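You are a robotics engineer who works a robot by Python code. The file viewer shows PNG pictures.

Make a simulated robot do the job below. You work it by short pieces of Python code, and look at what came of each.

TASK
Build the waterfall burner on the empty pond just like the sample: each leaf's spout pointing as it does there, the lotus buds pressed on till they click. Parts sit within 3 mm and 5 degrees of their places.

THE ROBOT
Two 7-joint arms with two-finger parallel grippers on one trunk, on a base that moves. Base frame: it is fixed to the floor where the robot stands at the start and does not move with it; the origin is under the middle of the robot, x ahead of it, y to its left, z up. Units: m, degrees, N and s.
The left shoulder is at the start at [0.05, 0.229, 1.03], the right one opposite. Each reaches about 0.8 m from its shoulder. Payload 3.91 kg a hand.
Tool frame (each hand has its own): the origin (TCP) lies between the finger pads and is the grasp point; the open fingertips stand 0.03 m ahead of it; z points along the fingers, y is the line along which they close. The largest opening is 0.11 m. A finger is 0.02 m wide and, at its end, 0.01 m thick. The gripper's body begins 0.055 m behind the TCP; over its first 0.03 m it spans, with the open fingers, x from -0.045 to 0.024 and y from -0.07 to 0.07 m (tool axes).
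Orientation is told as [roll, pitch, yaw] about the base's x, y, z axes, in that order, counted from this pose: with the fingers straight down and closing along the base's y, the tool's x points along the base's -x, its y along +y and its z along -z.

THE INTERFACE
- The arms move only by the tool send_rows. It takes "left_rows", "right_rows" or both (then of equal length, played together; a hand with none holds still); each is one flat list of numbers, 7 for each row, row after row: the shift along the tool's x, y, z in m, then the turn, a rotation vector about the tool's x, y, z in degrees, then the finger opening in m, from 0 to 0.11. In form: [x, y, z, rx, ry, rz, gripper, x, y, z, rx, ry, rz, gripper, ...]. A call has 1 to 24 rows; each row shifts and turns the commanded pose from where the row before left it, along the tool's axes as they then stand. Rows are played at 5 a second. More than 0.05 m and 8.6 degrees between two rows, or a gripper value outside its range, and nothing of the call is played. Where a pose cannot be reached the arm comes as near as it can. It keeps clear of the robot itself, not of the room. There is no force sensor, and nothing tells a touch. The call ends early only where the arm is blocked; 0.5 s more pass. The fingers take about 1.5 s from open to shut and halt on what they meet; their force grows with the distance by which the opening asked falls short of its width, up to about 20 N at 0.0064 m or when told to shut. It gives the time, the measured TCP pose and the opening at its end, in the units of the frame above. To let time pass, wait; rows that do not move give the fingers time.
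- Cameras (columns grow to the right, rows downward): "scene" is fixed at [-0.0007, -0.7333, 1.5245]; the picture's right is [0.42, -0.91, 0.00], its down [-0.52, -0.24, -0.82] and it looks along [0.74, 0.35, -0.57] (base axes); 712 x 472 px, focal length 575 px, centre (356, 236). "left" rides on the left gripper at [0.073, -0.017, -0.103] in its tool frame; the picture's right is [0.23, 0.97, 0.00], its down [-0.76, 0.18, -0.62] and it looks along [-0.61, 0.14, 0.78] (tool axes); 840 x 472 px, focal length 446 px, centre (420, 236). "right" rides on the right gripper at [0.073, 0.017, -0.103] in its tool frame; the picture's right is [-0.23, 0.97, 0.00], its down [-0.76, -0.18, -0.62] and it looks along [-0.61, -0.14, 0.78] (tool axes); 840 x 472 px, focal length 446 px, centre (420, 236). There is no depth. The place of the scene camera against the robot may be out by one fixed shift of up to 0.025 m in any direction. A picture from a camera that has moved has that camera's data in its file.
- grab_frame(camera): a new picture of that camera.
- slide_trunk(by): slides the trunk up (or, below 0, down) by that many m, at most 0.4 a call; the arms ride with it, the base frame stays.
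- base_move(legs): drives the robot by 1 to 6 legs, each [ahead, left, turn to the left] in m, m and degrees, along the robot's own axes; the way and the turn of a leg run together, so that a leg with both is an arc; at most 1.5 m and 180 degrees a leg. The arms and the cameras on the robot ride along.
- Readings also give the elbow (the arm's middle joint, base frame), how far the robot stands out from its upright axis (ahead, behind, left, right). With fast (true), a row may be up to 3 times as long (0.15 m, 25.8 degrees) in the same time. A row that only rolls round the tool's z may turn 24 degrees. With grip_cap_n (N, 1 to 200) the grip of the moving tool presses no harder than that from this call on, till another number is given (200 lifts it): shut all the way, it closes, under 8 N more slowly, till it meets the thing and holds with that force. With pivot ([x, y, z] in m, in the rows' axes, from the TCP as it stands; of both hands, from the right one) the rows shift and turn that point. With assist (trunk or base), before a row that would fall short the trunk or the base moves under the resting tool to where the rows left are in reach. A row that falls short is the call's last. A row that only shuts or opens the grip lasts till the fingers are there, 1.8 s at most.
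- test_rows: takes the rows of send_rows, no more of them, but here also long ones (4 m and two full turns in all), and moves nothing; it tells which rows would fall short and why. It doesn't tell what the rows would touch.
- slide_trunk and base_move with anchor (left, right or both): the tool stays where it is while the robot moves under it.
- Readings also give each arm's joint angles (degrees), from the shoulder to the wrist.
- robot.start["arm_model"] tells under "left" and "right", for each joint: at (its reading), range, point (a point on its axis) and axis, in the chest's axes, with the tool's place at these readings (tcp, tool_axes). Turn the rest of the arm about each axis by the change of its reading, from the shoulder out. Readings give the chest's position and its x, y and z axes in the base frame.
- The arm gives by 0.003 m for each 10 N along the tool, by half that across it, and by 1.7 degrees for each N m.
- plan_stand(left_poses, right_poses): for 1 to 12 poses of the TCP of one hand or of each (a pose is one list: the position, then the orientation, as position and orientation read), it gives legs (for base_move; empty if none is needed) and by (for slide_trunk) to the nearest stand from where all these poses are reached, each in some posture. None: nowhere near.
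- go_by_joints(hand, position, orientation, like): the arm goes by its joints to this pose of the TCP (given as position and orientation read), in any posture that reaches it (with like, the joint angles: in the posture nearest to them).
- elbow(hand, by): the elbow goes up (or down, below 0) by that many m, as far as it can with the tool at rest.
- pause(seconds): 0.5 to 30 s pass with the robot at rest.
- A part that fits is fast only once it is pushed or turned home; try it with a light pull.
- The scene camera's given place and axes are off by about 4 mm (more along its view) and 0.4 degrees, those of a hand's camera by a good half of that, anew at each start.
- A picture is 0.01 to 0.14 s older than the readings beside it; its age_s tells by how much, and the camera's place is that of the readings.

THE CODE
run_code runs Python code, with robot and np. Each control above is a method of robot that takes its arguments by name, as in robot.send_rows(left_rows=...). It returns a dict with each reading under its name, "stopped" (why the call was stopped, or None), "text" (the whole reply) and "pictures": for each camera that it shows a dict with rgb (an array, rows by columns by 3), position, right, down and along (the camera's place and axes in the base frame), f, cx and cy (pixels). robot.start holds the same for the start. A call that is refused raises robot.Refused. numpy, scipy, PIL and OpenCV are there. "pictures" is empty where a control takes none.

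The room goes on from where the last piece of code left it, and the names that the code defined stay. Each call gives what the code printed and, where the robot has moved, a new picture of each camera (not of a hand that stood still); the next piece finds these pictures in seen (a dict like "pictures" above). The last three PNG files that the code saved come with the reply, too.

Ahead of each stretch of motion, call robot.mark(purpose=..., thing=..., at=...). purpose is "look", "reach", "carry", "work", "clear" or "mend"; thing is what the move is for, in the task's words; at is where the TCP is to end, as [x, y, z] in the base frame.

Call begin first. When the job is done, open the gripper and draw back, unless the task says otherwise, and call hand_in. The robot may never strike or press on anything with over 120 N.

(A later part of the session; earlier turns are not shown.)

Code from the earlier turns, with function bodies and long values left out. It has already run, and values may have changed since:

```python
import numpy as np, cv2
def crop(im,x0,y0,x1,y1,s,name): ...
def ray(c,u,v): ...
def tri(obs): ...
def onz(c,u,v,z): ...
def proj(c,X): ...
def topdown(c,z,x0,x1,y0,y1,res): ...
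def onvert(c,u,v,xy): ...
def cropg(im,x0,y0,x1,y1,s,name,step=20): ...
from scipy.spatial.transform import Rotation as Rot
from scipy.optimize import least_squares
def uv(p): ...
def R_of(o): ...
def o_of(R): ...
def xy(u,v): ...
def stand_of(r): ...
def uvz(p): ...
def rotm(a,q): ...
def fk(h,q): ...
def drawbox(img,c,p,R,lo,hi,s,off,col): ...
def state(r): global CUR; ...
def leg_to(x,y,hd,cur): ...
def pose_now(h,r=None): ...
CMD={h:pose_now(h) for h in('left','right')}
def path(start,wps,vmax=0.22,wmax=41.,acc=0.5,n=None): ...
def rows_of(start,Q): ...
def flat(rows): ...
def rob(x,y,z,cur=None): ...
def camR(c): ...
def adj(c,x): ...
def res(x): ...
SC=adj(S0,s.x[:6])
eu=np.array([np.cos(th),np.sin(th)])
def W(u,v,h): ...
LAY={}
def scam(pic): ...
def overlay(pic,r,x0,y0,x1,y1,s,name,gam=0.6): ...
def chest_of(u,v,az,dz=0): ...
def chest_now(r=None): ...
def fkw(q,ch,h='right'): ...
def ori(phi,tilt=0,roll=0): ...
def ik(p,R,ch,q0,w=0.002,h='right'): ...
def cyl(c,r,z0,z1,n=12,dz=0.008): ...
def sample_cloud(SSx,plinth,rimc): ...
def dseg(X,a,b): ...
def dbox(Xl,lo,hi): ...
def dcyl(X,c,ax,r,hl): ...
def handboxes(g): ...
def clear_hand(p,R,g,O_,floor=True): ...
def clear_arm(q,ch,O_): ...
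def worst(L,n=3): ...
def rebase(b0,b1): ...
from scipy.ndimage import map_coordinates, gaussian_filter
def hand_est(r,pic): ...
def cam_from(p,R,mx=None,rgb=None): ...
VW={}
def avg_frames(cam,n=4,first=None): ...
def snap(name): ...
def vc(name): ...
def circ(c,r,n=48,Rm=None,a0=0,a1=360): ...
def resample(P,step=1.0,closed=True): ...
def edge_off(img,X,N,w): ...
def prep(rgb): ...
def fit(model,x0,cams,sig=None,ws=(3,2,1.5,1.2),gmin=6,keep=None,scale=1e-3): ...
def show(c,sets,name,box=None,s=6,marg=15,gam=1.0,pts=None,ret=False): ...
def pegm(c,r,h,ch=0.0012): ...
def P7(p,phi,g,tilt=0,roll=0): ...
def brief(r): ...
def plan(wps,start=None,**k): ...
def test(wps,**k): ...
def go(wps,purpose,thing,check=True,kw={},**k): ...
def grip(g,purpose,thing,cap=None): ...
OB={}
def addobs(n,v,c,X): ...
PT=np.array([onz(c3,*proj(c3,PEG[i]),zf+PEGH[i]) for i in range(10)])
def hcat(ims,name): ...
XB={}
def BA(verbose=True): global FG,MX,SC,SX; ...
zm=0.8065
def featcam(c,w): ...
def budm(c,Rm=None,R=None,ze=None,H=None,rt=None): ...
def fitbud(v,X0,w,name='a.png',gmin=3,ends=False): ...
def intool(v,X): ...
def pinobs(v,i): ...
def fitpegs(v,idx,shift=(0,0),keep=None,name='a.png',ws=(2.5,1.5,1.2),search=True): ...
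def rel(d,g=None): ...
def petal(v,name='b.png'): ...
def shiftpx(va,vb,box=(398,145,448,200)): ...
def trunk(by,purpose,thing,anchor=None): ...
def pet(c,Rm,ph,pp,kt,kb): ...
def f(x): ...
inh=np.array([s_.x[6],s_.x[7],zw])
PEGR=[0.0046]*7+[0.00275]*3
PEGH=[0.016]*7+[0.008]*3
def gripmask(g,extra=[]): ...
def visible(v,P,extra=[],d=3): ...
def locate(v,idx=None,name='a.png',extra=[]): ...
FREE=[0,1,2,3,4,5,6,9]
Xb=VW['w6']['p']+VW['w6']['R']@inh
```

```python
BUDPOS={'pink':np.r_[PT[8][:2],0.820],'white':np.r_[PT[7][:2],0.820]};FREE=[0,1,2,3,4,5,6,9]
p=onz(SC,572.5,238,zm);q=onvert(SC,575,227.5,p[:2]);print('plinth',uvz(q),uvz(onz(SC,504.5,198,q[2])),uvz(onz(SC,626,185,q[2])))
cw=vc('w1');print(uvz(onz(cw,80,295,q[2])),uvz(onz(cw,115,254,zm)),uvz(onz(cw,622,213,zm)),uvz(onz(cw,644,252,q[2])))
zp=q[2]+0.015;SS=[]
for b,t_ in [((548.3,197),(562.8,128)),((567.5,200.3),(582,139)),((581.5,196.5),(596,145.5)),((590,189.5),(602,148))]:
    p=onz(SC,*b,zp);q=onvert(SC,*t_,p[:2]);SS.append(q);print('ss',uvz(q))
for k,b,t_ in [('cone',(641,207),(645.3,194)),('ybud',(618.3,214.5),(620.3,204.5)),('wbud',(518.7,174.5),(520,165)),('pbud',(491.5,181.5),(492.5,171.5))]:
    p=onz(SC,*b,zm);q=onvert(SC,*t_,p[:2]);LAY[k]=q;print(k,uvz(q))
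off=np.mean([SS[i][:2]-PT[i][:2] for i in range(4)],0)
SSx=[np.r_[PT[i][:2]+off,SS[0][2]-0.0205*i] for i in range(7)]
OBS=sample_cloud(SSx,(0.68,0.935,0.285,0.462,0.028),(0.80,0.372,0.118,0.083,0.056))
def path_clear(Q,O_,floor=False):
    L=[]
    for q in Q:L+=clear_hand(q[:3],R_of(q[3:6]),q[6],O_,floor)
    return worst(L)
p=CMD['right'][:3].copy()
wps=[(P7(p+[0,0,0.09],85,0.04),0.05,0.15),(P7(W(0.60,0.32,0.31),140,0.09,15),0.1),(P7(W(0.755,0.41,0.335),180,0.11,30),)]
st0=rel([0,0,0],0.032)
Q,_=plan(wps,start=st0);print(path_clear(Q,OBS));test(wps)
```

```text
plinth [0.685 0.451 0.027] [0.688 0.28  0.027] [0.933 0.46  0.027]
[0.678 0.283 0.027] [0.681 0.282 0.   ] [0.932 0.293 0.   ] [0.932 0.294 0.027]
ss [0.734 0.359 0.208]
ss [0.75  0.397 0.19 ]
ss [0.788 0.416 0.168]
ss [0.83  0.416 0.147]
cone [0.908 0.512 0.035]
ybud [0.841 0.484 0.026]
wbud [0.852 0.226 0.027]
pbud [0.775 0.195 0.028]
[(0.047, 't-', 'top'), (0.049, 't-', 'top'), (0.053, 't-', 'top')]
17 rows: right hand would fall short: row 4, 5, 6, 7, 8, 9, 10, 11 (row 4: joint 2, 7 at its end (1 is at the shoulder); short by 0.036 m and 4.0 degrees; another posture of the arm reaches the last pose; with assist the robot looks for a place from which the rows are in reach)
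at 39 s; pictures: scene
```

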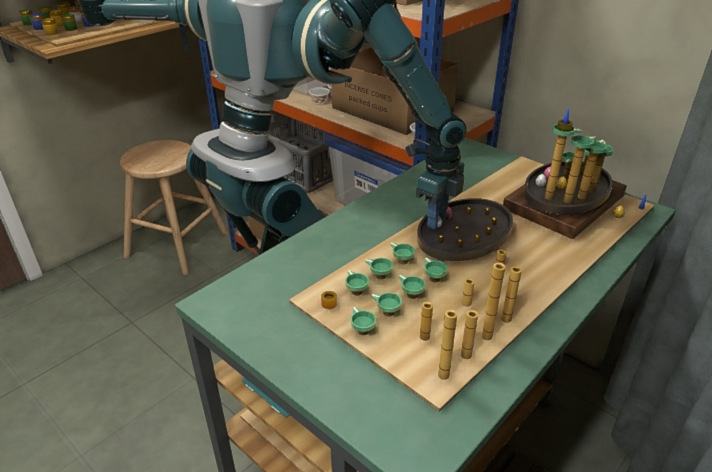

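```python
wps=[(P7(p+[0,0,0.055],85,0.036),0.025,0.15),(P7(W(0.57,0.34,0.15),115,0.06,5),0.08),(P7(W(0.63,0.40,0.31),155,0.10,20),0.08),(P7(W(0.752,0.41,0.335),180,0.11,30),)]
Q,_=plan(wps,start=st0);print(path_clear(Q,OBS))
if test(wps):
    r=grip(0.032,'clear','white lotus bud',cap=200)
    r=go(wps,'look','the sample and the yellow lotus bud behind it')
    c=snap('s1')
```

```text
[(0.044, 't-', 'top'), (0.047, 't-', 'top'), (0.051, 't-', 'top')]
16 rows: every row is in reach
t 39.6 stopped None | uvh [0.502 0.223 0.053] err mm [1.1 0.9 0.9] deg [ 0.56 -0.23 -0.1 ] grip 0.0323
   q [45.8, 138.9, -107.1, 124.6, -82.5, 33.9, -120.4] elbow [0.36  0.139 0.492] chest z 1.1483
16 rows: every row is in reach
t 43.3 stopped None | uvh [0.755 0.411 0.332] err mm [ 2.3 -2.  -2.7] deg [ 0.53 -0.07 -0.2 ] grip 0.1099
   q [21.2, 126.8, -48.5, 67.1, -26.3, 66.7, -53.4] elbow [0.47  0.177 0.51 ] chest z 1.1483
at 43 s; pictures: scene, right
```

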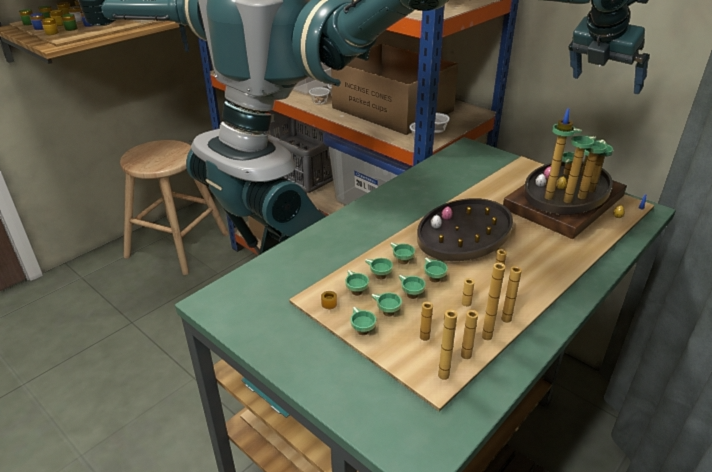

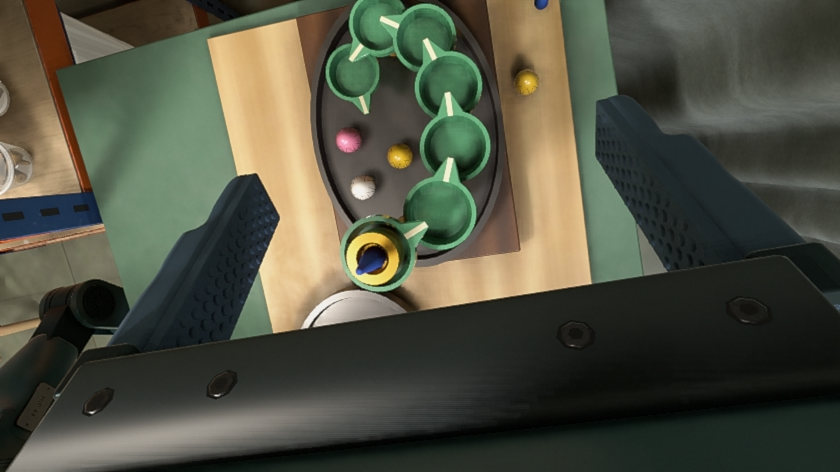

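```python
c=vc('s1')
cropg(c['rgb'],310,0,570,160,5.4,'a.png',10)
cropg(c['rgb'],310,140,540,305,6,'b.png',10)
```

```text
at 43 s; pictures: a.png, b.png
```

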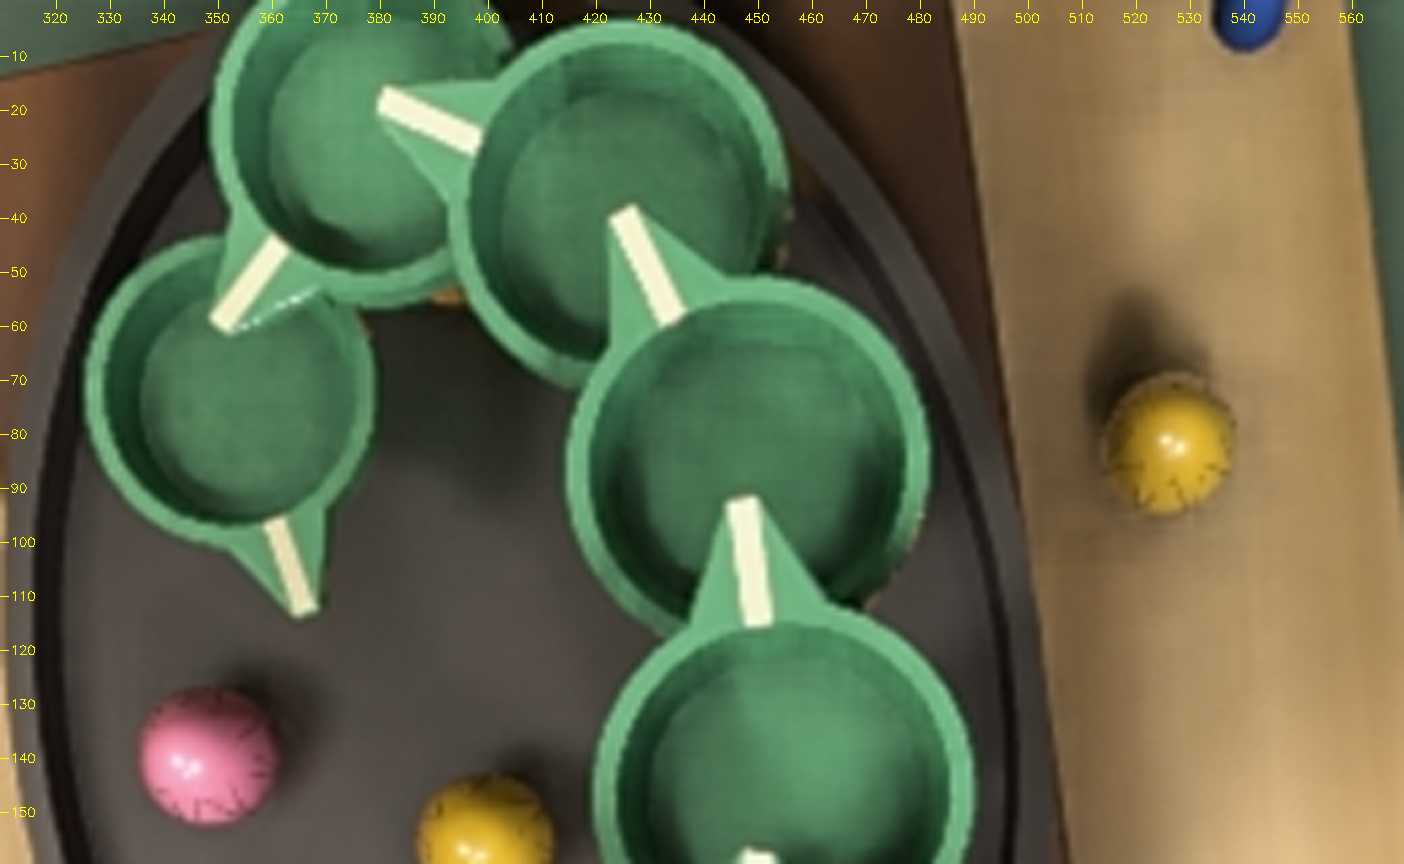

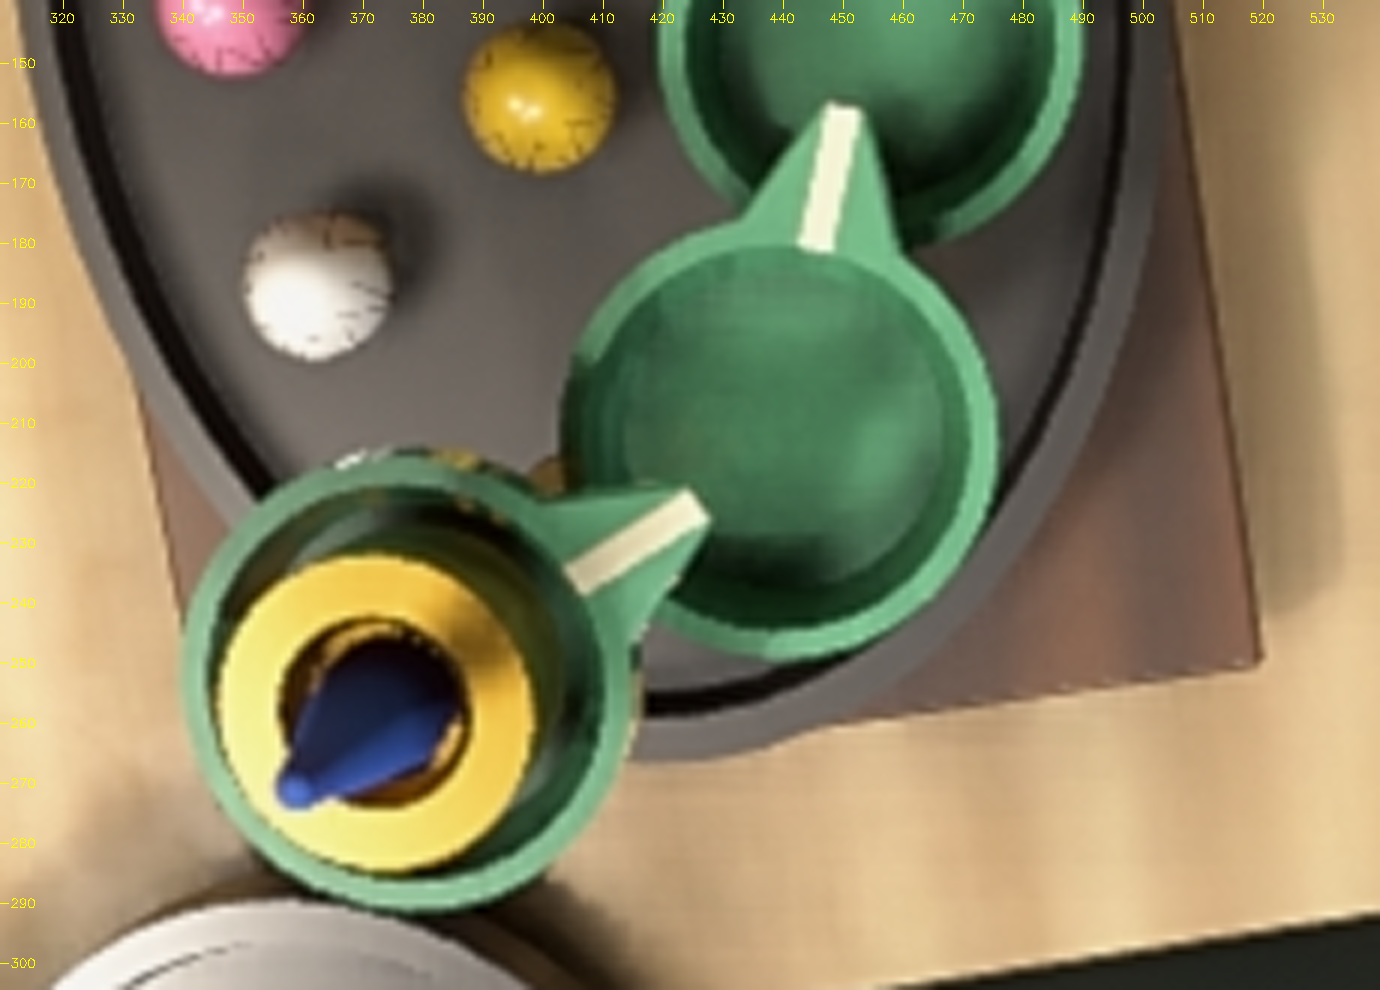

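```python
cs=[vc(v) for v in ['w3','w4','v3']]
X0=XB['ld']
def nospout(cs,X0,azd,half=28):
    def keep(ci,k,X,N):
        P=np.array([onz(cs[ci],*q,X0[2]) for q in X])-X0;a=np.degrees(np.arctan2(P[:,1],P[:,0]));return np.abs((a-azd+180)%360-180)>half
    return keep
x,e,n=fit(lambda x:[circ(x[:3],x[3])],list(X0)+[0.019],cs,ws=(3,2,1.5,1.2));print(np.round(x,4),e,n)
hcat([show(c,[circ(x[:3],x[3]),circ(x[:3],0.022),circ(x[:3]-[0,0,0.009],0.022)],None,s=4,ret=True,marg=35) for c in cs],'a.png')
cropg(VW['w5']['rgb'],0,160,180,310,7,'b.png',10)
```

```text
[ 0.8774 -0.4312  0.8368  0.0192] 0.3732240938877567 785
at 43 s; pictures: b.png
```

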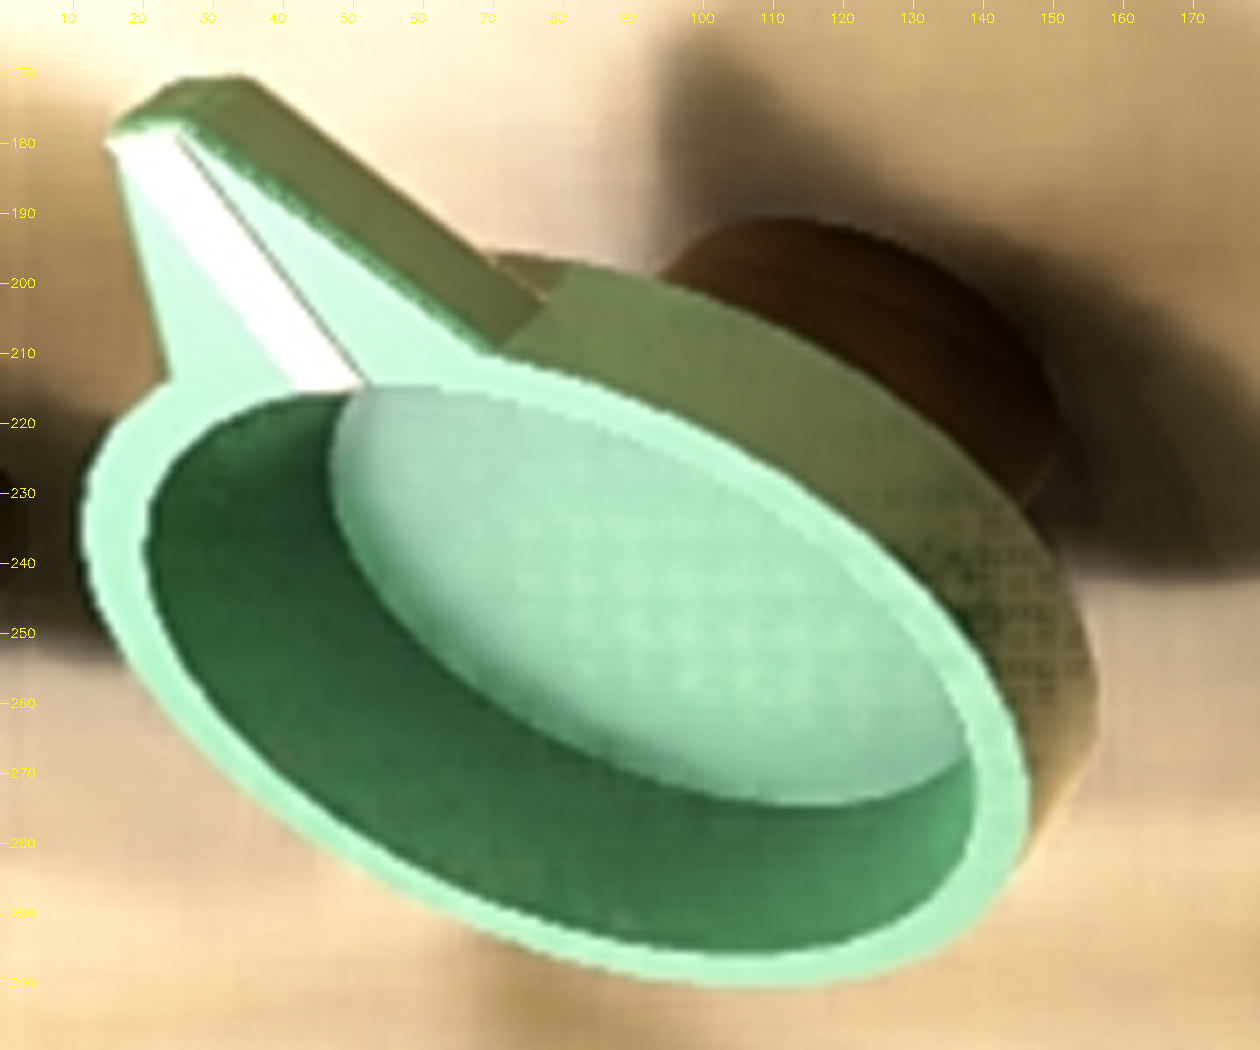

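```python
def stripe(c,C,az0,thr=None,r0=0.020,r1=0.0345):
    """azimuth (base yaw, deg) of the white stripe about centre C"""
    rs=np.linspace(r0,r1,24);ts=np.linspace(-0.007,0.007,113);az=az0
    img=c['rgb'].astype(np.float32)[...,0]
    for it in range(3):
        a=np.radians(az);e1=np.array([np.cos(a),np.sin(a),0]);e2=np.array([-np.sin(a),np.cos(a),0])
        q=proj(c,C+[0,0,0.0002]+rs[:,None,None]*e1+ts[None,:,None]*e2);V=map_coordinates(img,[q[...,1],q[...,0]],order=1)
        k=np.where(np.abs(ts)<0.0013,1.0,0);k=k/k.sum();cen=[]
        for row in V:
            j=np.convolve(row,k,'same').argmax();m=np.abs(ts-ts[j])<0.0024;lo=np.percentile(row[m],15);w=np.clip(row-lo-0.3*(row[m].max()-lo),0,None)*m
            cen.append((w*ts).sum()/(w.sum()+1e-9))
        cen=np.array(cen);d=np.median(cen/rs);az+=np.degrees(d)
    sl=np.polyfit(rs,cen,1)
    return az,np.degrees(sl[0])+az-np.degrees(d),float(np.std(cen-d*rs)*1000)
Cd=x[:3].copy();cc=vc('w4')
k=nospout([cc],Cd,72,30)
y,e,n=fit(lambda y:[circ([y[0],y[1],Cd[2]],y[2]),np.vstack([circ([y[0],y[1],Cd[2]],y[3]),circ([y[0],y[1],Cd[2]-y[4]],y[3])])],[Cd[0],Cd[1],0.0192,0.022,0.009],cc,keep=k);print(np.round(y,4),e,n)
z,e,n=fit(lambda z:[circ([y[0],y[1],Cd[2]-z[0]],z[1])],[0.009,0.0155],cc,keep=lambda ci,k,X,N:(N@[-0.6,0.8])>0.2,ws=(5,3,2,1.5));print('floor',np.round(z,4),e,n)
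Cy=np.r_[y[:2],Cd[2]]
show(cc,[circ(Cy,y[2]),np.vstack([circ(Cy,y[3]),circ(Cy-[0,0,y[4]],y[3])]),circ(Cy-[0,0,z[0]],z[1])],'a.png',marg=40)
c=vc('s1');lpx=[(378,253),(439.5,213),(454.5,146),(448,85),(424.5,37),(377,21),(352,71.5)];tips=[(425.5,223.5),(450.3,157),(447,91.5),(425,38.5),(380.5,18),(350.5,60),(366.5,113.3)]
SL=[];sets=[]
for i in range(7):
    P=onz(c,*lpx[i],zm+0.208-0.0205*i)
    x_,e,n=fit(lambda x:[circ(x[:3],0.0192)],P,c,sig=[.01,.01,.01],ws=(3,2,1.5,1.2));SL.append(x_);sets.append(circ(x_,0.0192))
    T=onz(c,*tips[i],x_[2]);az=np.degrees(np.arctan2(*(T-x_)[1::-1]));print(i,uvz(x_),round(e,2),'len',round(np.linalg.norm(T-x_),4),'az',round(az,1),np.round(stripe(c,x_,az),2))
SL=np.array(SL);show(c,sets,'b.png')
print('to next',np.round(np.degrees(np.arctan2(*np.diff(SL[:,:2],axis=0).T[::-1])),1),np.round(np.linalg.norm(np.diff(SL[:,:2],axis=0),axis=1),4),np.round(np.diff(SL[:,2]),4))
print('pegs',np.round(np.degrees(np.arctan2(*np.diff(PT[:7,:2],axis=0).T[::-1])),1))
```

```text
[ 0.8775 -0.4311  0.0191  0.0218  0.0079] 0.15120807691744176 553
floor [0.009  0.0164] 0.12498072359038837 116
0 [0.727 0.364 0.213] 0.15 len 0.0331 az -86.7 [-87.14 -85.02   0.42]
1 [0.741 0.401 0.195] 0.11 len 0.0333 az -40.7 [-40.79 -39.46   0.21]
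2 [0.778 0.417 0.174] 0.09 len 0.0335 az -21.1 [-21.   -21.5    0.09]
3 [0.818 0.419 0.155] 0.08 len 0.0333 az -2.8 [-2.27 -1.36  0.23]
4 [0.856 0.409 0.134] 0.12 len 0.0329 az 36.3 [36.43 35.54  0.09]
5 [0.88  0.377 0.113] 0.15 len 0.0334 az 111.1 [1.1068e+02 1.1047e+02 6.0000e-02]
6 [0.85  0.353 0.12 ] 0.46 len 0.0323 az 167.0 [166.08 158.98   1.28]
to next [-86.6 -40.8 -21.3  -2.7  35.8 123.9] [0.0401 0.0399 0.0397 0.0402 0.0401 0.0386] [-0.0182 -0.0203 -0.0194 -0.0208 -0.0208  0.0064]
pegs [-86.9 -40.9 -21.4  -2.5  36.  110.3]
at 43 s; pictures: a.png, b.png
```

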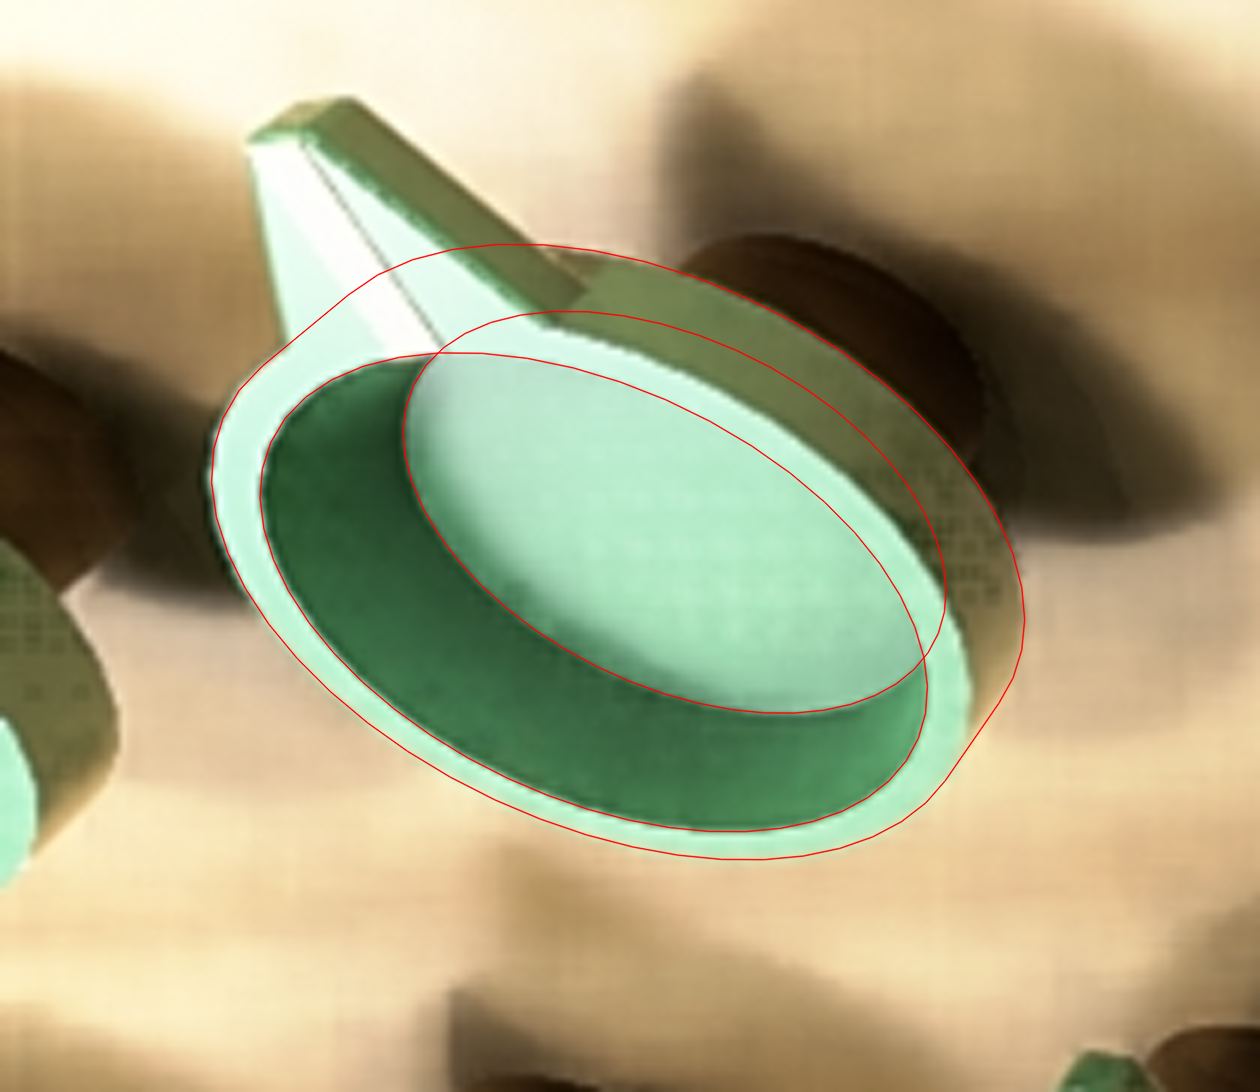

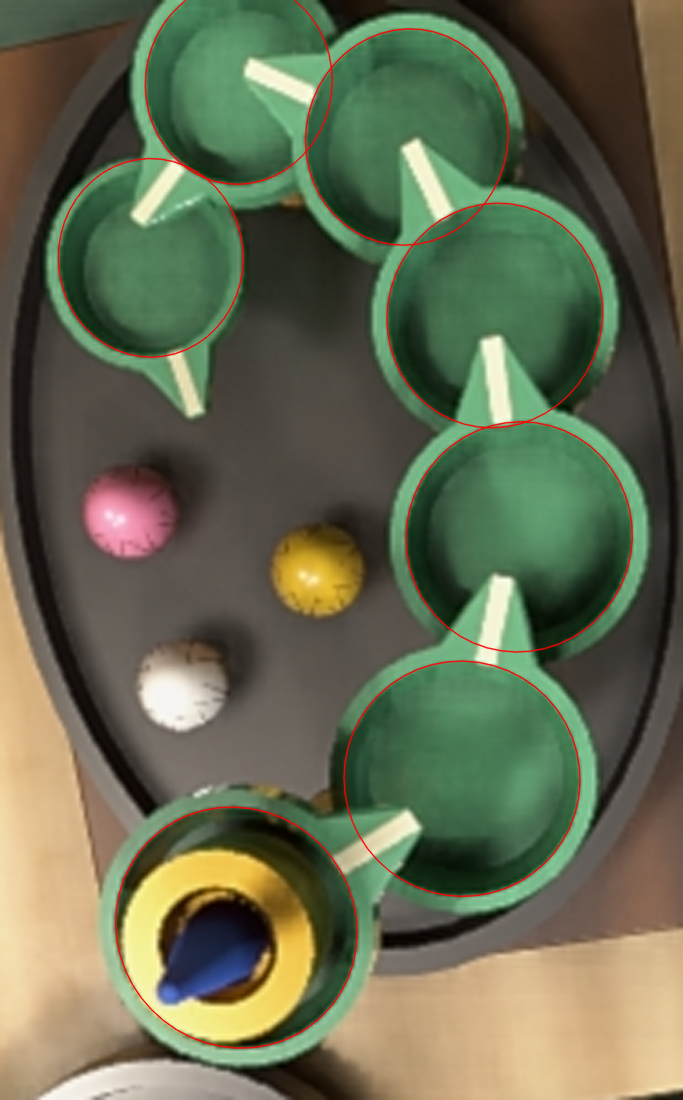

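```python
c=vc('s1');off=(SL[1:6,:2]-PT[1:6,:2]).mean(0);print(off,np.round((SL[:6,:2]-PT[:6,:2]-off)*1000,1))
P=np.r_[PT[6,:2]+off,SL[5,2]-0.020]
x_,e,n=fit(lambda x:[circ(x[:3],0.0192)],P,c,sig=[.003,.003,.002],ws=(1.5,1.2,1.0));SL[6]=x_;print(uvz(x_),uvz(P),e)
T=onz(c,*tips[6],x_[2]);az=np.degrees(np.arctan2(*(T-x_)[1::-1]));print('len',np.linalg.norm(T-x_),az,stripe(c,x_,az))
ctr=PT[:7,:2].mean(0)
for nm,t_ in [('yellow pin',PT[9]),('pink',PT[8]),('white',PT[7]),('peg0',PT[0]),('buds mean',PT[7:].mean(0))]:print(nm,np.degrees(np.arctan2(*(t_-PT[6])[1::-1])))
SLz=np.array([np.r_[PT[i,:2]+off,zm+0.2145-0.020*i] for i in range(7)])
hp=0.028
print('plinth corner',uvz(onz(c,520,249.5,zm+hp)),uvz(onz(c,487,0,zm+hp)),uvz(onz(c,506,150,zm+hp)),uvz(onz(c,333,205,zm+hp)))
# own pond rim from the close views
def ell(cx,cy,z,a,b,yaw,n=90):
    t=np.linspace(0,2*np.pi,n,endpoint=False);Rz=Rot.from_euler('z',yaw).as_matrix();return np.array([cx,cy,z])+np.stack([a*np.cos(t),b*np.sin(t),0*t],1)@Rz.T
ptsA={'v3':[(243,128),(262,78),(330,40),(400,36),(470,49),(540,86),(579,160),(540,223),(440,253.5),(350,245),(270,200)]}
c3=vc('v3');A=np.array([onz(c3,*q,zm+0.026) for q in ptsA['v3']]);print(np.round([uv(a) for a in A],3).tolist())
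Xy=fitbud('s1',np.r_[onz(c,526,81.5,zm+0.0125)[:2],zm],[1,0.5,-1.5],'a.png');print('ybud',uvz(Xy))
print('cone',uvz(onz(c,540.7,2.5,zm)))
for nm,q in [('p',(348.5,139.5)),('y',(399.5,155.7)),('w',(362.5,187))]:print(nm,np.round(onz(c,*q,zm+0.0425+0.011)[:2]-off,4))
print(PT[7:,:2])
cropg(c['rgb'],440,0,620,270,4,'b.png',10)
```

```text
[ 0.21862226 -0.17494719] [[ 0.  -0.2]
 [ 0.2 -0.3]
 [ 0.1 -0.1]
 [-0.3  0.1]
 [-0.1  0.1]
 [ 0.1  0.1]]
[0.855 0.346 0.095] [0.855 0.345 0.093] 0.11966851492633168
len 0.033953055391405106 169.62078343439887 (np.float64(169.36181322724212), np.float64(169.3382460417611), 0.05016270635561513)
yellow pin 176.63321170641052
pink 134.1116201157006
white 148.76489346650752
peg0 170.44165155902496
buds mean 154.3624203765256
plinth corner [0.676 0.455 0.028] [0.903 0.464 0.028] [0.771 0.458 0.028] [0.753 0.283 0.028]
[[0.427, 0.262], [0.442, 0.227], [0.482, 0.2], [0.522, 0.192], [0.563, 0.194], [0.609, 0.209], [0.651, 0.255], [0.641, 0.31], [0.571, 0.35], [0.5, 0.351], [0.441, 0.317]]
bud [ 1.2284 -0.8088  0.8065] d [-2.2  0.3  0. ] R 8.77 0.16 63
ybud [0.827 0.488 0.   ]
cone [0.898 0.514 0.   ]
p [ 1.0437 -0.4677]
y [ 1.008  -0.5013]
w [ 1.0004 -0.4571]
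[[ 1.00031898 -0.4575433 ]
 [ 1.04320492 -0.46776363]
 [ 1.00764738 -0.50180186]]
at 43 s; pictures: a.png, b.png
```

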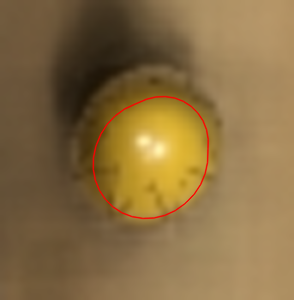

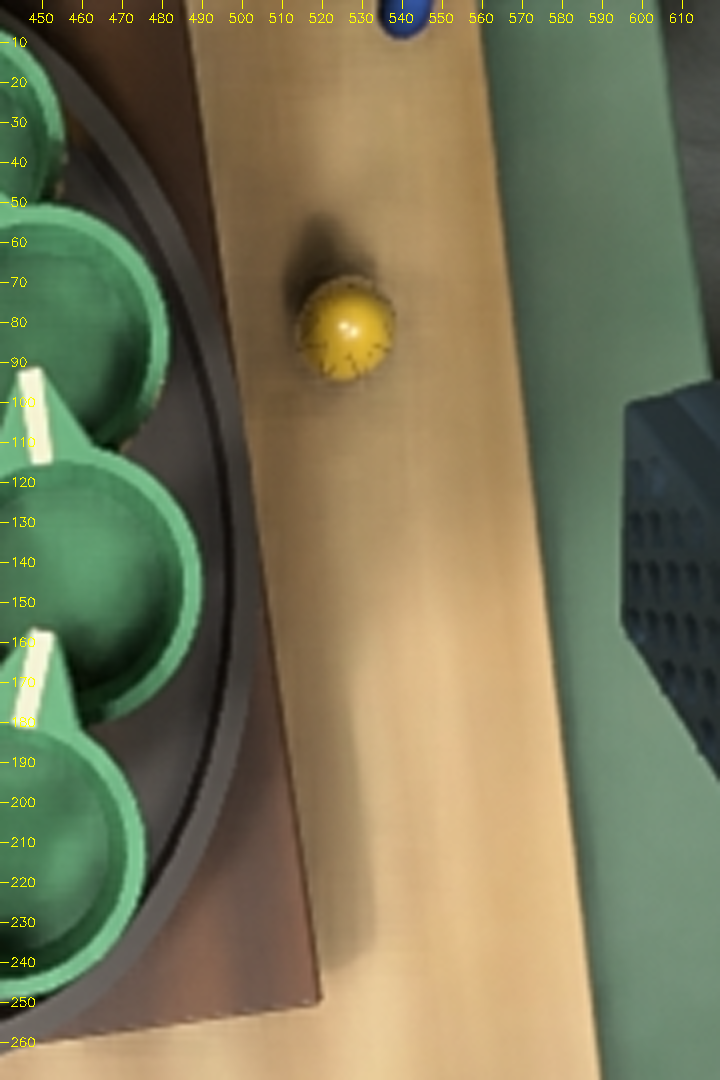

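```python
SPOUT=[-86.9,-40.9,-21.3,-2.5,36.1,110.5,169.5]
c3=vc('v3')
pc=xy(0.541,0.272)
y,e,n=fit(lambda y:[ell(y[0],y[1],y[2],y[3],y[4],y[5]*10)],[pc[0],pc[1],zm+0.026,0.116,0.079,np.radians(-20)/10],[c3,vc('v6'),vc('w3')],ws=(4,3,2,1.5),
   keep=lambda ci,k,X,N:gripmask([0.11,0.021,0.021][ci])[np.clip(X[:,1].round().astype(int)+3,0,471),np.clip(X[:,0].round().astype(int),0,839)]==0);print('inner rim',uvz(y[:3]),y[3:5],np.degrees(y[5]*10),e)
PONDI=y.copy()
def make_obs():
    O_={}
    for i,q in enumerate(SLz):
        O_['stem%d'%(i+1)]=cyl(q,0.0095,zm+0.04,q[2]-0.012,10,0.006)
        a=np.radians(SPOUT[i]);O_['leaf%d'%(i+1)]=np.vstack([cyl(q,0.022,q[2]-0.008,q[2],28),cyl(q,0.016,q[2]-0.014,q[2]-0.013,12),q+0.034*np.array([np.cos(a),np.sin(a),0])])
    q=SLz[0];O_['top']=np.vstack([cyl(q,0.0145,q[2],q[2]+0.014),cyl(q,0.004,q[2],q[2]+0.044)])
    L=[W(u,0.455+(u-0.676)*0.0396,h) for u in np.arange(0.676,0.935,0.003) for h in(0.028,0.02,0.012,0.004)]+[W(0.676+(0.455-v)*0.025,v,0.028) for v in np.arange(0.283,0.455,0.005)]
    O_['plinth']=np.array(L)
    O_['rim']=np.vstack([ell(y[0]+off[0],y[1]+off[1],z,y[3]+0.006,y[4]+0.006,y[5]*10,220) for z in (y[2]+0.028,y[2]+0.018,y[2]+0.008)])
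    return O_
OBS=make_obs()
rimq=proj(vc('s1'),OBS['rim'][:220]);print(rimq[:,0].max(),rimq[:,1].max())
def handboxes(g):
    w=g/2
    return {'body':((-0.025,-0.051,-0.102),(0.025,0.051,-0.055)),'bump':((-0.046,-0.02,-0.102),(-0.024,0.02,-0.065)),'cam':((0.055,-0.008,-0.14),(0.105,0.042,-0.088)),
    'f+':((-0.01,w,-0.06),(0.01,w+0.015,0.012)),'f-':((-0.01,-w-0.015,-0.06),(0.01,-w,0.012)),'t+':((-0.01,w,0),(0.01,w+0.01,0.03)),'t-':((-0.01,-w-0.01,0),(0.01,-w,0.03))}
def Rhand(az,el,rho):return R_of(ori(180+az,90-el))@Rot.from_euler('z',rho,degrees=True).as_matrix()
def arm_geo(Wr,Sh,sw):
    """elbow for swivel sw (0 = toward the table's near end, 90 = up)"""
    d=Wr-Sh;D=np.linalg.norm(d);d=d/D;a=(0.3106**2-0.3007**2+D*D)/(2*D);hh=np.sqrt(max(0.3106**2-a*a,0))
    up=np.array([0,0,1.])-d*d[2];up/=np.linalg.norm(up);back=np.cross(d,up)
    if back[:2]@eu>0:back=-back
    return Sh+a*d+hh*(np.cos(np.radians(sw))*back+np.sin(np.radians(sw))*up),D
def clear_geo(p,R,Sh,sw,O_):
    Wr=p-0.19*R[:,2];E,D=arm_geo(Wr,Sh,sw);ax=np.cross(Wr-E,R[:,2]);ax/=np.linalg.norm(ax);mid=E+0.55*(Wr-E);out=[]
    for n,X in O_.items():out+=[(dseg(X,E,mid).min()-0.043,'fore1',n),(dseg(X,mid,Wr).min()-0.036,'fore2',n),(dcyl(X,Wr,ax,0.033,0.04).min(),'wrist',n)]
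    return out,D
chn=chest_now();Sh0=chn[0]+chn[1]@[0.05,-0.229,0];print('shoulder',uvz(Sh0))
def evalg(tgt,g,ext,az,el,rho,xo=0,yo=0,sw=20,Shz=None,O_=None,dS=np.zeros(3)):
    O_=O_ or OBS;R=Rhand(az,el,rho);p=tgt-R@[xo,yo,ext];Sh=Sh0+dS;Sh[2]=Shz or (p-0.19*R[:,2])[2]+0.02
    a,D=clear_geo(p,R,Sh,sw,O_);h=clear_hand(p,R,g,O_)
    tipz=min((p+R@[sx*0.01,sy*(g/2+k),0.03])[2] for sx in(1,-1) for sy in(1,-1) for k in(0,0.01))-zm
    return D,worst(a,1),worst(h,3),round(tipz,4),round(np.degrees(np.arcsin(R[2,1])),1)
yb=W(0.829,0.488,0.0115);res_=[]
for el in [45,50,55,60]:
  for az in [-12,-8,-4,0]:
    for rho in [-30,-15,0,15,30]:
        o=evalg(yb,0.029,0.023,az,el,rho,xo=-0.003)
        if o[0]<0.606:res_.append((min(o[1][0][0],o[2][0][0]),el,az,rho,round(o[0],3))+o[1:])
for t_ in sorted(res_,reverse=True)[:14]:print(t_)
```

```text
inner rim [0.541 0.272 0.026] [0.11492856 0.08083878] -20.311773115703595 0.14563457305473548
504.99056849567324 265.2678258656442
shoulder [ 0.527 -0.076  0.342]
(-0.0, 45, -8, 15, np.float64(0.606), [(0.039, 'fore1', 'leaf1')], [(-0.0, 'f-', 'plinth'), (0.002, 'f-', 'rim'), (0.002, 't-', 'plinth')], np.float64(-0.0027), np.float64(-10.5))
(-0.001, 60, 0, 30, np.float64(0.599), [(0.002, 'fore2', 'leaf2')], [(-0.001, 'f-', 'plinth'), (0.001, 'f-', 'rim'), (0.002, 't-', 'plinth')], np.float64(-0.0037), np.float64(-14.5))
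(-0.001, 55, 0, 30, np.float64(0.594), [(0.015, 'fore2', 'leaf2')], [(-0.001, 'f-', 'plinth'), (0.001, 'f-', 'rim'), (0.002, 't-', 'plinth')], np.float64(-0.0047), np.float64(-16.7))
(-0.001, 55, -4, 30, np.float64(0.602), [(0.014, 'fore2', 'leaf2')], [(-0.001, 'f-', 'plinth'), (0.001, 'f-', 'rim'), (0.002, 't-', 'plinth')], np.float64(-0.0047), np.float64(-16.7))
(-0.001, 50, 0, 30, np.float64(0.59), [(0.027, 'wrist', 'leaf2')], [(-0.001, 'f-', 'plinth'), (0.0, 'f-', 'rim'), (0.002, 't-', 'plinth')], np.float64(-0.0056), np.float64(-18.7))
(-0.001, 50, -4, 30, np.float64(0.599), [(0.028, 'fore2', 'leaf2')], [(-0.001, 'f-', 'plinth'), (0.001, 'f-', 'rim'), (0.002, 't-', 'plinth')], np.float64(-0.0056), np.float64(-18.7))
(-0.001, 45, 0, 30, np.float64(0.586), [(0.036, 'wrist', 'leaf2')], [(-0.001, 'f-', 'plinth'), (0.0, 'f-', 'rim'), (0.002, 'bump', 'rim')], np.float64(-0.0064), np.float64(-20.7))
(-0.001, 45, -4, 30, np.float64(0.596), [(0.042, 'fore2', 'leaf2')], [(-0.001, 'f-', 'plinth'), (0.001, 'f-', 'rim'), (0.002, 't-', 'plinth')], np.float64(-0.0064), np.float64(-20.7))
(-0.001, 45, -4, 15, np.float64(0.596), [(0.042, 'fore2', 'leaf2')], [(-0.001, 'f-', 'plinth'), (0.0, 'f-', 'rim'), (0.002, 't-', 'plinth')], np.float64(-0.0027), np.float64(-10.5))
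(-0.002, 60, 0, 15, np.float64(0.599), [(0.002, 'fore2', 'leaf2')], [(-0.002, 'f-', 'plinth'), (-0.001, 'f-', 'rim'), (0.002, 't-', 'plinth')], np.float64(-0.0011), np.float64(-7.4))
(-0.002, 60, -4, 15, np.float64(0.606), [(-0.002, 'fore1', 'leaf1')], [(-0.002, 'f-', 'plinth'), (0.0, 'f-', 'rim'), (0.002, 't-', 'plinth')], np.float64(-0.0011), np.float64(-7.4))
(-0.002, 60, -4, 0, np.float64(0.605), [(-0.001, 'fore1', 'leaf1')], [(-0.002, 'f-', 'plinth'), (0.001, 'f-', 'rim'), (0.001, 't-', 'plinth')], np.float64(0.0019), np.float64(0.0))
(-0.002, 60, -4, -30, np.float64(0.603), [(0.001, 'fore2', 'leaf2')], [(-0.002, 'cam', 'leaf4'), (-0.002, 'f-', 'plinth'), (-0.001, 'f-', 'rim')], np.float64(-0.0037), np.float64(14.5))
(-0.002, 55, 0, 15, np.float64(0.594), [(0.015, 'fore2', 'leaf2')], [(-0.002, 'f-', 'plinth'), (-0.001, 'f-', 'rim'), (0.002, 't-', 'plinth')], np.float64(-0.0017), np.float64(-8.5))
at 43 s; pictures: none, as the robot has not moved
```

```python
ch_=cam_from(np.zeros(3),np.eye(3))
def onx(c,u,v,x):
    p,d=ray(c,u,v);return p+d*(x-p[0])/d[0]
for nm,q in [('pad tip',(451.7,131)),('plate back',(462.5,129.3)),('tip round',(483,129.5)),('tip back',(490,150)),('step in',(494,168.5)),('step out',(509,170)),('mid',(518,210)),('upper',(543,283))]:
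    print(nm,np.round(onx(ch_,*q,0.0096)*1000-[0,10.5,0],1),np.round(onx(ch_,*q,0.007)*1000-[0,10.5,0],1))
for nm,q in [('pad tip',(382.5,146)),('plate back',(372,147.5)),('tip round',(354,155)),('tip back',(349,175)),('step in',(346,196)),('step out',(328,205)),('mid',(318,245)),('upper',(297,313))]:
    print(nm,np.round(onx(ch_,*q,0.0096)*1000+[0,10.5,0],1),np.round(onx(ch_,*q,0.007)*1000+[0,10.5,0],1))
cropg((255*(VW['v5']['rgb']/255.)**0.6).astype(np.uint8),260,110,570,340,4.5,'a.png',10)
```

```text
pad tip [ 9.6  0.9 29.7] [ 7.   0.8 35.2]
plate back [ 9.6  4.4 29.3] [ 7.   4.3 34.7]
tip round [ 9.6 10.5 26.2] [ 7.  10.8 31.5]
tip back [ 9.6 11.  12.6] [ 7.  11.3 17.3]
step in [ 9.6 10.8  2.3] [ 7.  11.   6.6]
step out [ 9.6 14.4  0.1] [ 7.  14.8  4.3]
mid [  9.6  13.7 -17.8] [  7.   14.1 -14.3]
upper [  9.6  14.3 -41.7] [  7.   14.6 -39.3]
pad tip [ 9.6 -0.9 29.6] [ 7.  -2.1 35. ]
plate back [ 9.6 -4.6 30.1] [ 7.  -5.8 35.5]
tip round [  9.6 -10.4  27.5] [  7.  -11.9  32.8]
tip back [  9.6 -10.5  15. ] [  7.  -12.   19.8]
step in [ 9.6 -9.9  3.3] [  7.  -11.4   7.6]
step out [  9.6 -14.8   0.4] [  7.  -16.5   4.7]
mid [  9.6 -14.5 -17. ] [  7.  -16.1 -13.5]
upper [  9.6 -15.  -39.1] [  7.  -16.6 -36.5]
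at 43 s; pictures: a.png
```

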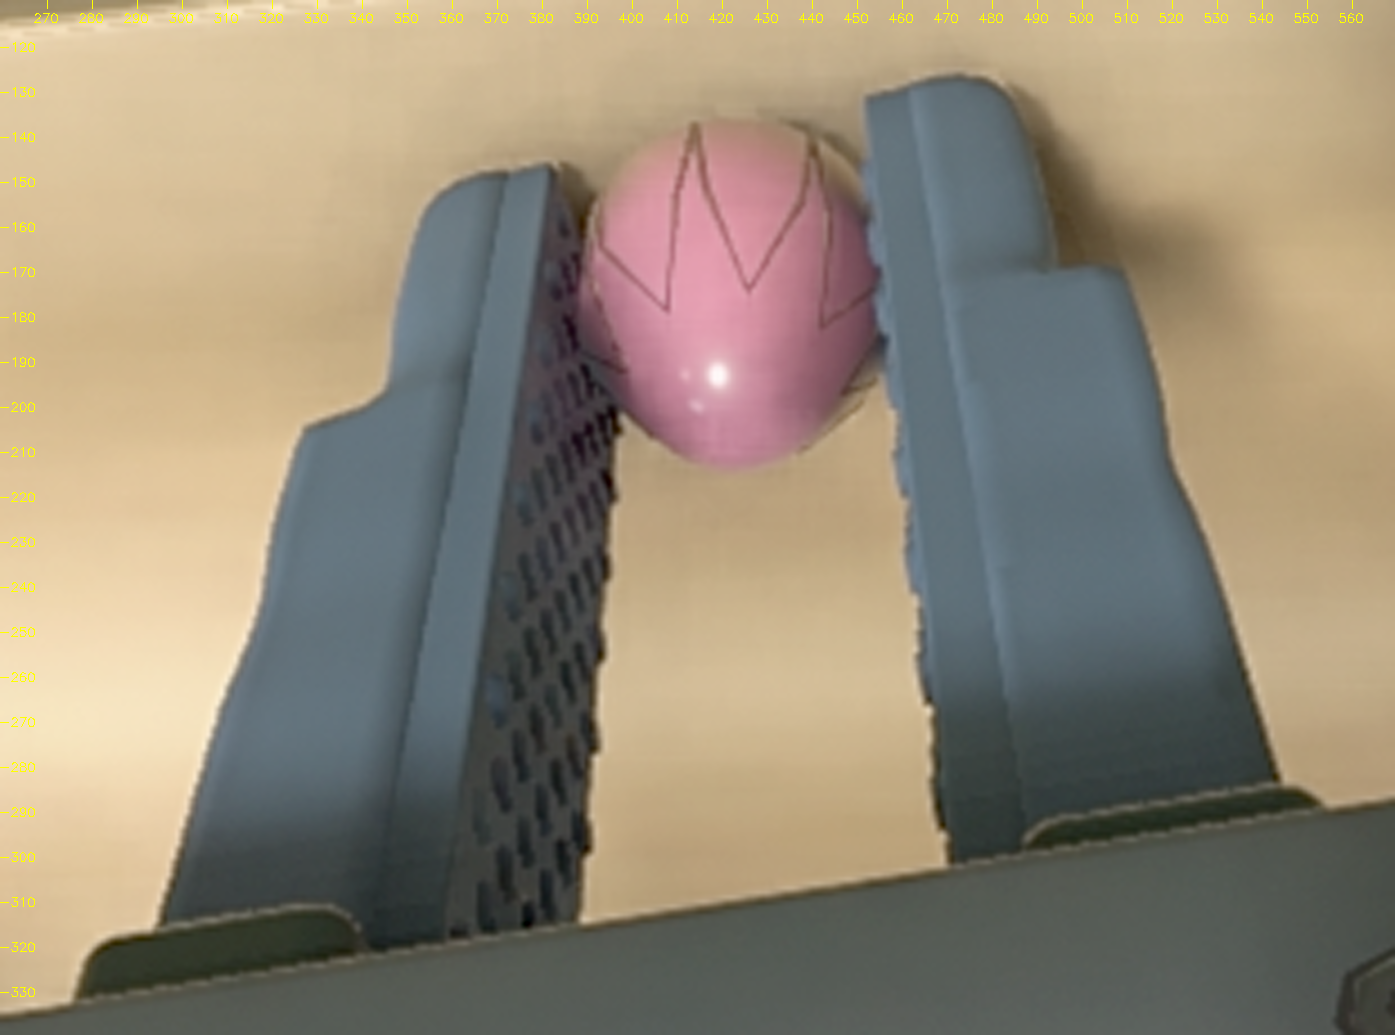

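```python
def handboxes(g):
    w=g/2
    return {'body':((-0.025,-0.051,-0.102),(0.025,0.051,-0.055)),'bump':((-0.046,-0.02,-0.102),(-0.024,0.02,-0.065)),'cam':((0.055,-0.008,-0.14),(0.105,0.042,-0.088)),
    'f+':((-0.01,w,-0.06),(0.01,w+0.0148,0.003)),'f-':((-0.01,-w-0.0148,-0.06),(0.01,-w,0.003)),'t+':((-0.01,w,0),(0.01,w+0.0105,0.03)),'t-':((-0.01,-w-0.0105,0),(0.01,-w,0.03))}
res_=[]
for el in [46,49,52,55,58]:
  for az in [-8,-6,-4,-2,0]:
    for rho in [0,8,16]:
        o=evalg(yb,0.027,0.0235,az,el,rho,xo=-0.003)
        if o[0]<0.606:res_.append((min(o[1][0][0],o[2][1][0]),el,az,rho,round(float(o[0]),3))+o[1:])
for t_ in sorted(res_,reverse=True)[:14]:print(t_)
print()
cn=W(0.899,0.515,0.018);res_=[]
for el in [30,35,40,45,50]:
  for az in [4,7,10,13,16]:
    for rho in [0,10,20]:
        o=evalg(cn,0.022,0.025,az,el,rho,xo=-0.004)
        if o[0]<0.608:res_.append((min(o[1][0][0],o[2][0][0]),el,az,rho,round(float(o[0]),3))+o[1:])
for t_ in sorted(res_,reverse=True)[:14]:print(t_)
```

```text
(0.002, 58, 0, 16, 0.597, [(0.007, 'fore2', 'leaf2')], [(0.0, 'f-', 'rim'), (0.002, 'f-', 'plinth'), (0.002, 't-', 'plinth')], np.float64(-0.001), np.float64(-8.4))
(0.002, 58, -4, 0, 0.603, [(0.006, 'fore2', 'leaf2')], [(0.0, 'f-', 'plinth'), (0.002, 't-', 'plinth'), (0.002, 'f-', 'rim')], np.float64(0.0023), np.float64(0.0))
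(0.002, 55, -4, 8, 0.601, [(0.014, 'fore2', 'leaf2')], [(-0.0, 'f-', 'plinth'), (0.002, 'f-', 'rim'), (0.002, 't-', 'plinth')], np.float64(0.0003), np.float64(-4.6))
(0.002, 55, -4, 0, 0.601, [(0.014, 'fore2', 'leaf2')], [(0.0, 'f-', 'plinth'), (0.002, 'f-', 'rim'), (0.002, 't-', 'plinth')], np.float64(0.0022), np.float64(0.0))
(0.002, 55, -6, 16, 0.606, [(0.011, 'fore1', 'leaf1')], [(0.001, 'f-', 'plinth'), (0.002, 'f-', 'rim'), (0.002, 't-', 'plinth')], np.float64(-0.0014), np.float64(-9.1))
(0.002, 55, -6, 8, 0.606, [(0.012, 'fore1', 'leaf1')], [(0.0, 'f-', 'plinth'), (0.002, 'f-', 'rim'), (0.003, 't-', 'plinth')], np.float64(0.0003), np.float64(-4.6))
(0.002, 52, -4, 8, 0.599, [(0.023, 'fore2', 'leaf2')], [(-0.0, 'f-', 'plinth'), (0.002, 'f-', 'rim'), (0.002, 't-', 'plinth')], np.float64(0.0001), np.float64(-4.9))
(0.002, 52, -4, 0, 0.599, [(0.023, 'fore2', 'leaf2')], [(0.0, 'f-', 'plinth'), (0.002, 'f-', 'rim'), (0.002, 't-', 'plinth')], np.float64(0.0021), np.float64(0.0))
(0.002, 52, -6, 16, 0.604, [(0.022, 'fore1', 'leaf1')], [(0.0, 'f-', 'plinth'), (0.002, 'f-', 'rim'), (0.002, 't-', 'plinth')], np.float64(-0.0018), np.float64(-9.8))
(0.002, 52, -6, 8, 0.604, [(0.022, 'fore2', 'leaf2')], [(0.0, 'f-', 'plinth'), (0.002, 'f-', 'rim'), (0.002, 't-', 'plinth')], np.float64(0.0001), np.float64(-4.9))
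(0.002, 52, -6, 0, 0.603, [(0.022, 'fore2', 'leaf2')], [(0.001, 'f-', 'plinth'), (0.002, 't-', 'plinth'), (0.002, 'f-', 'rim')], np.float64(0.0021), np.float64(0.0))
(0.002, 49, -4, 8, 0.597, [(0.031, 'fore2', 'leaf2')], [(0.0, 'f-', 'plinth'), (0.002, 'f-', 'rim'), (0.002, 't-', 'plinth')], np.float64(-0.0001), np.float64(-5.2))
(0.002, 49, -4, 0, 0.597, [(0.031, 'fore2', 'leaf2')], [(0.0, 'f-', 'plinth'), (0.002, 'f-', 'rim'), (0.002, 't-', 'plinth')], np.float64(0.002), np.float64(0.0))
(0.002, 49, -6, 16, 0.603, [(0.03, 'fore2', 'leaf2')], [(0.0, 'f-', 'plinth'), (0.002, 'f-', 'rim'), (0.002, 't-', 'plinth')], np.float64(-0.0021), np.float64(-10.4))

(0.007, 35, 7, 20, 0.605, [(0.01, 'fore1', 'stem1')], [(0.007, 'body', 'rim'), (0.01, 'bump', 'rim'), (0.018, 'bump', 'plinth')], np.float64(0.0046), np.float64(-16.3))
(0.005, 35, 10, 20, 0.597, [(0.011, 'fore2', 'stem2')], [(0.005, 'bump', 'rim'), (0.006, 'body', 'rim'), (0.016, 'body', 'stem4')], np.float64(0.0046), np.float64(-16.3))
(0.001, 30, 7, 20, 0.601, [(0.021, 'fore2', 'stem2')], [(0.001, 'body', 'rim'), (0.01, 'bump', 'rim'), (0.012, 'bump', 'plinth')], np.float64(0.0044), np.float64(-17.2))
(0.0, 35, 13, 20, 0.589, [(0.008, 'fore2', 'stem2')], [(0.0, 'bump', 'rim'), (0.005, 'body', 'rim'), (0.011, 'body', 'stem4')], np.float64(0.0046), np.float64(-16.3))
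(-0.0, 35, 13, 10, 0.589, [(0.008, 'fore2', 'stem2')], [(-0.0, 'body', 'rim'), (0.004, 'bump', 'rim'), (0.012, 'body', 'stem4')], np.float64(0.0073), np.float64(-8.2))
(0.0, 35, 10, 10, 0.597, [(0.011, 'fore2', 'stem2')], [(0.0, 'body', 'rim'), (0.01, 'bump', 'rim'), (0.016, 'bump', 'plinth')], np.float64(0.0073), np.float64(-8.2))
(0.0, 35, 7, 10, 0.605, [(0.011, 'fore2', 'stem2')], [(0.0, 'body', 'rim'), (0.016, 'bump', 'rim'), (0.019, 'bump', 'plinth')], np.float64(0.0073), np.float64(-8.2))
(0.0, 30, 10, 20, 0.592, [(0.02, 'fore2', 'stem2')], [(0.0, 'body', 'rim'), (0.004, 'bump', 'rim'), (0.009, 'bump', 'plinth')], np.float64(0.0044), np.float64(-17.2))
(-0.001, 35, 16, 10, 0.581, [(0.003, 'fore2', 'stem2')], [(-0.001, 'bump', 'rim'), (-0.001, 'body', 'rim'), (0.007, 'body', 'stem4')], np.float64(0.0073), np.float64(-8.2))
(-0.002, 30, 13, 20, 0.584, [(0.016, 'fore2', 'stem2')], [(-0.002, 'bump', 'rim'), (-0.0, 'body', 'rim'), (0.007, 'bump', 'plinth')], np.float64(0.0044), np.float64(-17.2))
(-0.003, 35, 16, 20, 0.582, [(0.004, 'fore2', 'stem2')], [(-0.003, 'bump', 'rim'), (0.004, 'body', 'rim'), (0.006, 'body', 'stem4')], np.float64(0.0046), np.float64(-16.3))
(-0.003, 35, 7, 0, 0.604, [(0.011, 'fore2', 'stem2')], [(-0.003, 'body', 'rim'), (0.019, 'body', 'plinth'), (0.023, 'bump', 'rim')], np.float64(0.0102), np.float64(0.0))
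(-0.004, 35, 13, 0, 0.588, [(0.007, 'fore2', 'stem2')], [(-0.004, 'body', 'rim'), (0.01, 'bump', 'rim'), (0.015, 'body', 'stem4')], np.float64(0.0102), np.float64(0.0))
(-0.004, 35, 10, 0, 0.596, [(0.01, 'fore2', 'stem2')], [(-0.004, 'body', 'rim'), (0.017, 'bump', 'rim'), (0.019, 'body', 'plinth')], np.float64(0.0102), np.float64(0.0))
at 43 s; pictures: none, as the robot has not moved
```

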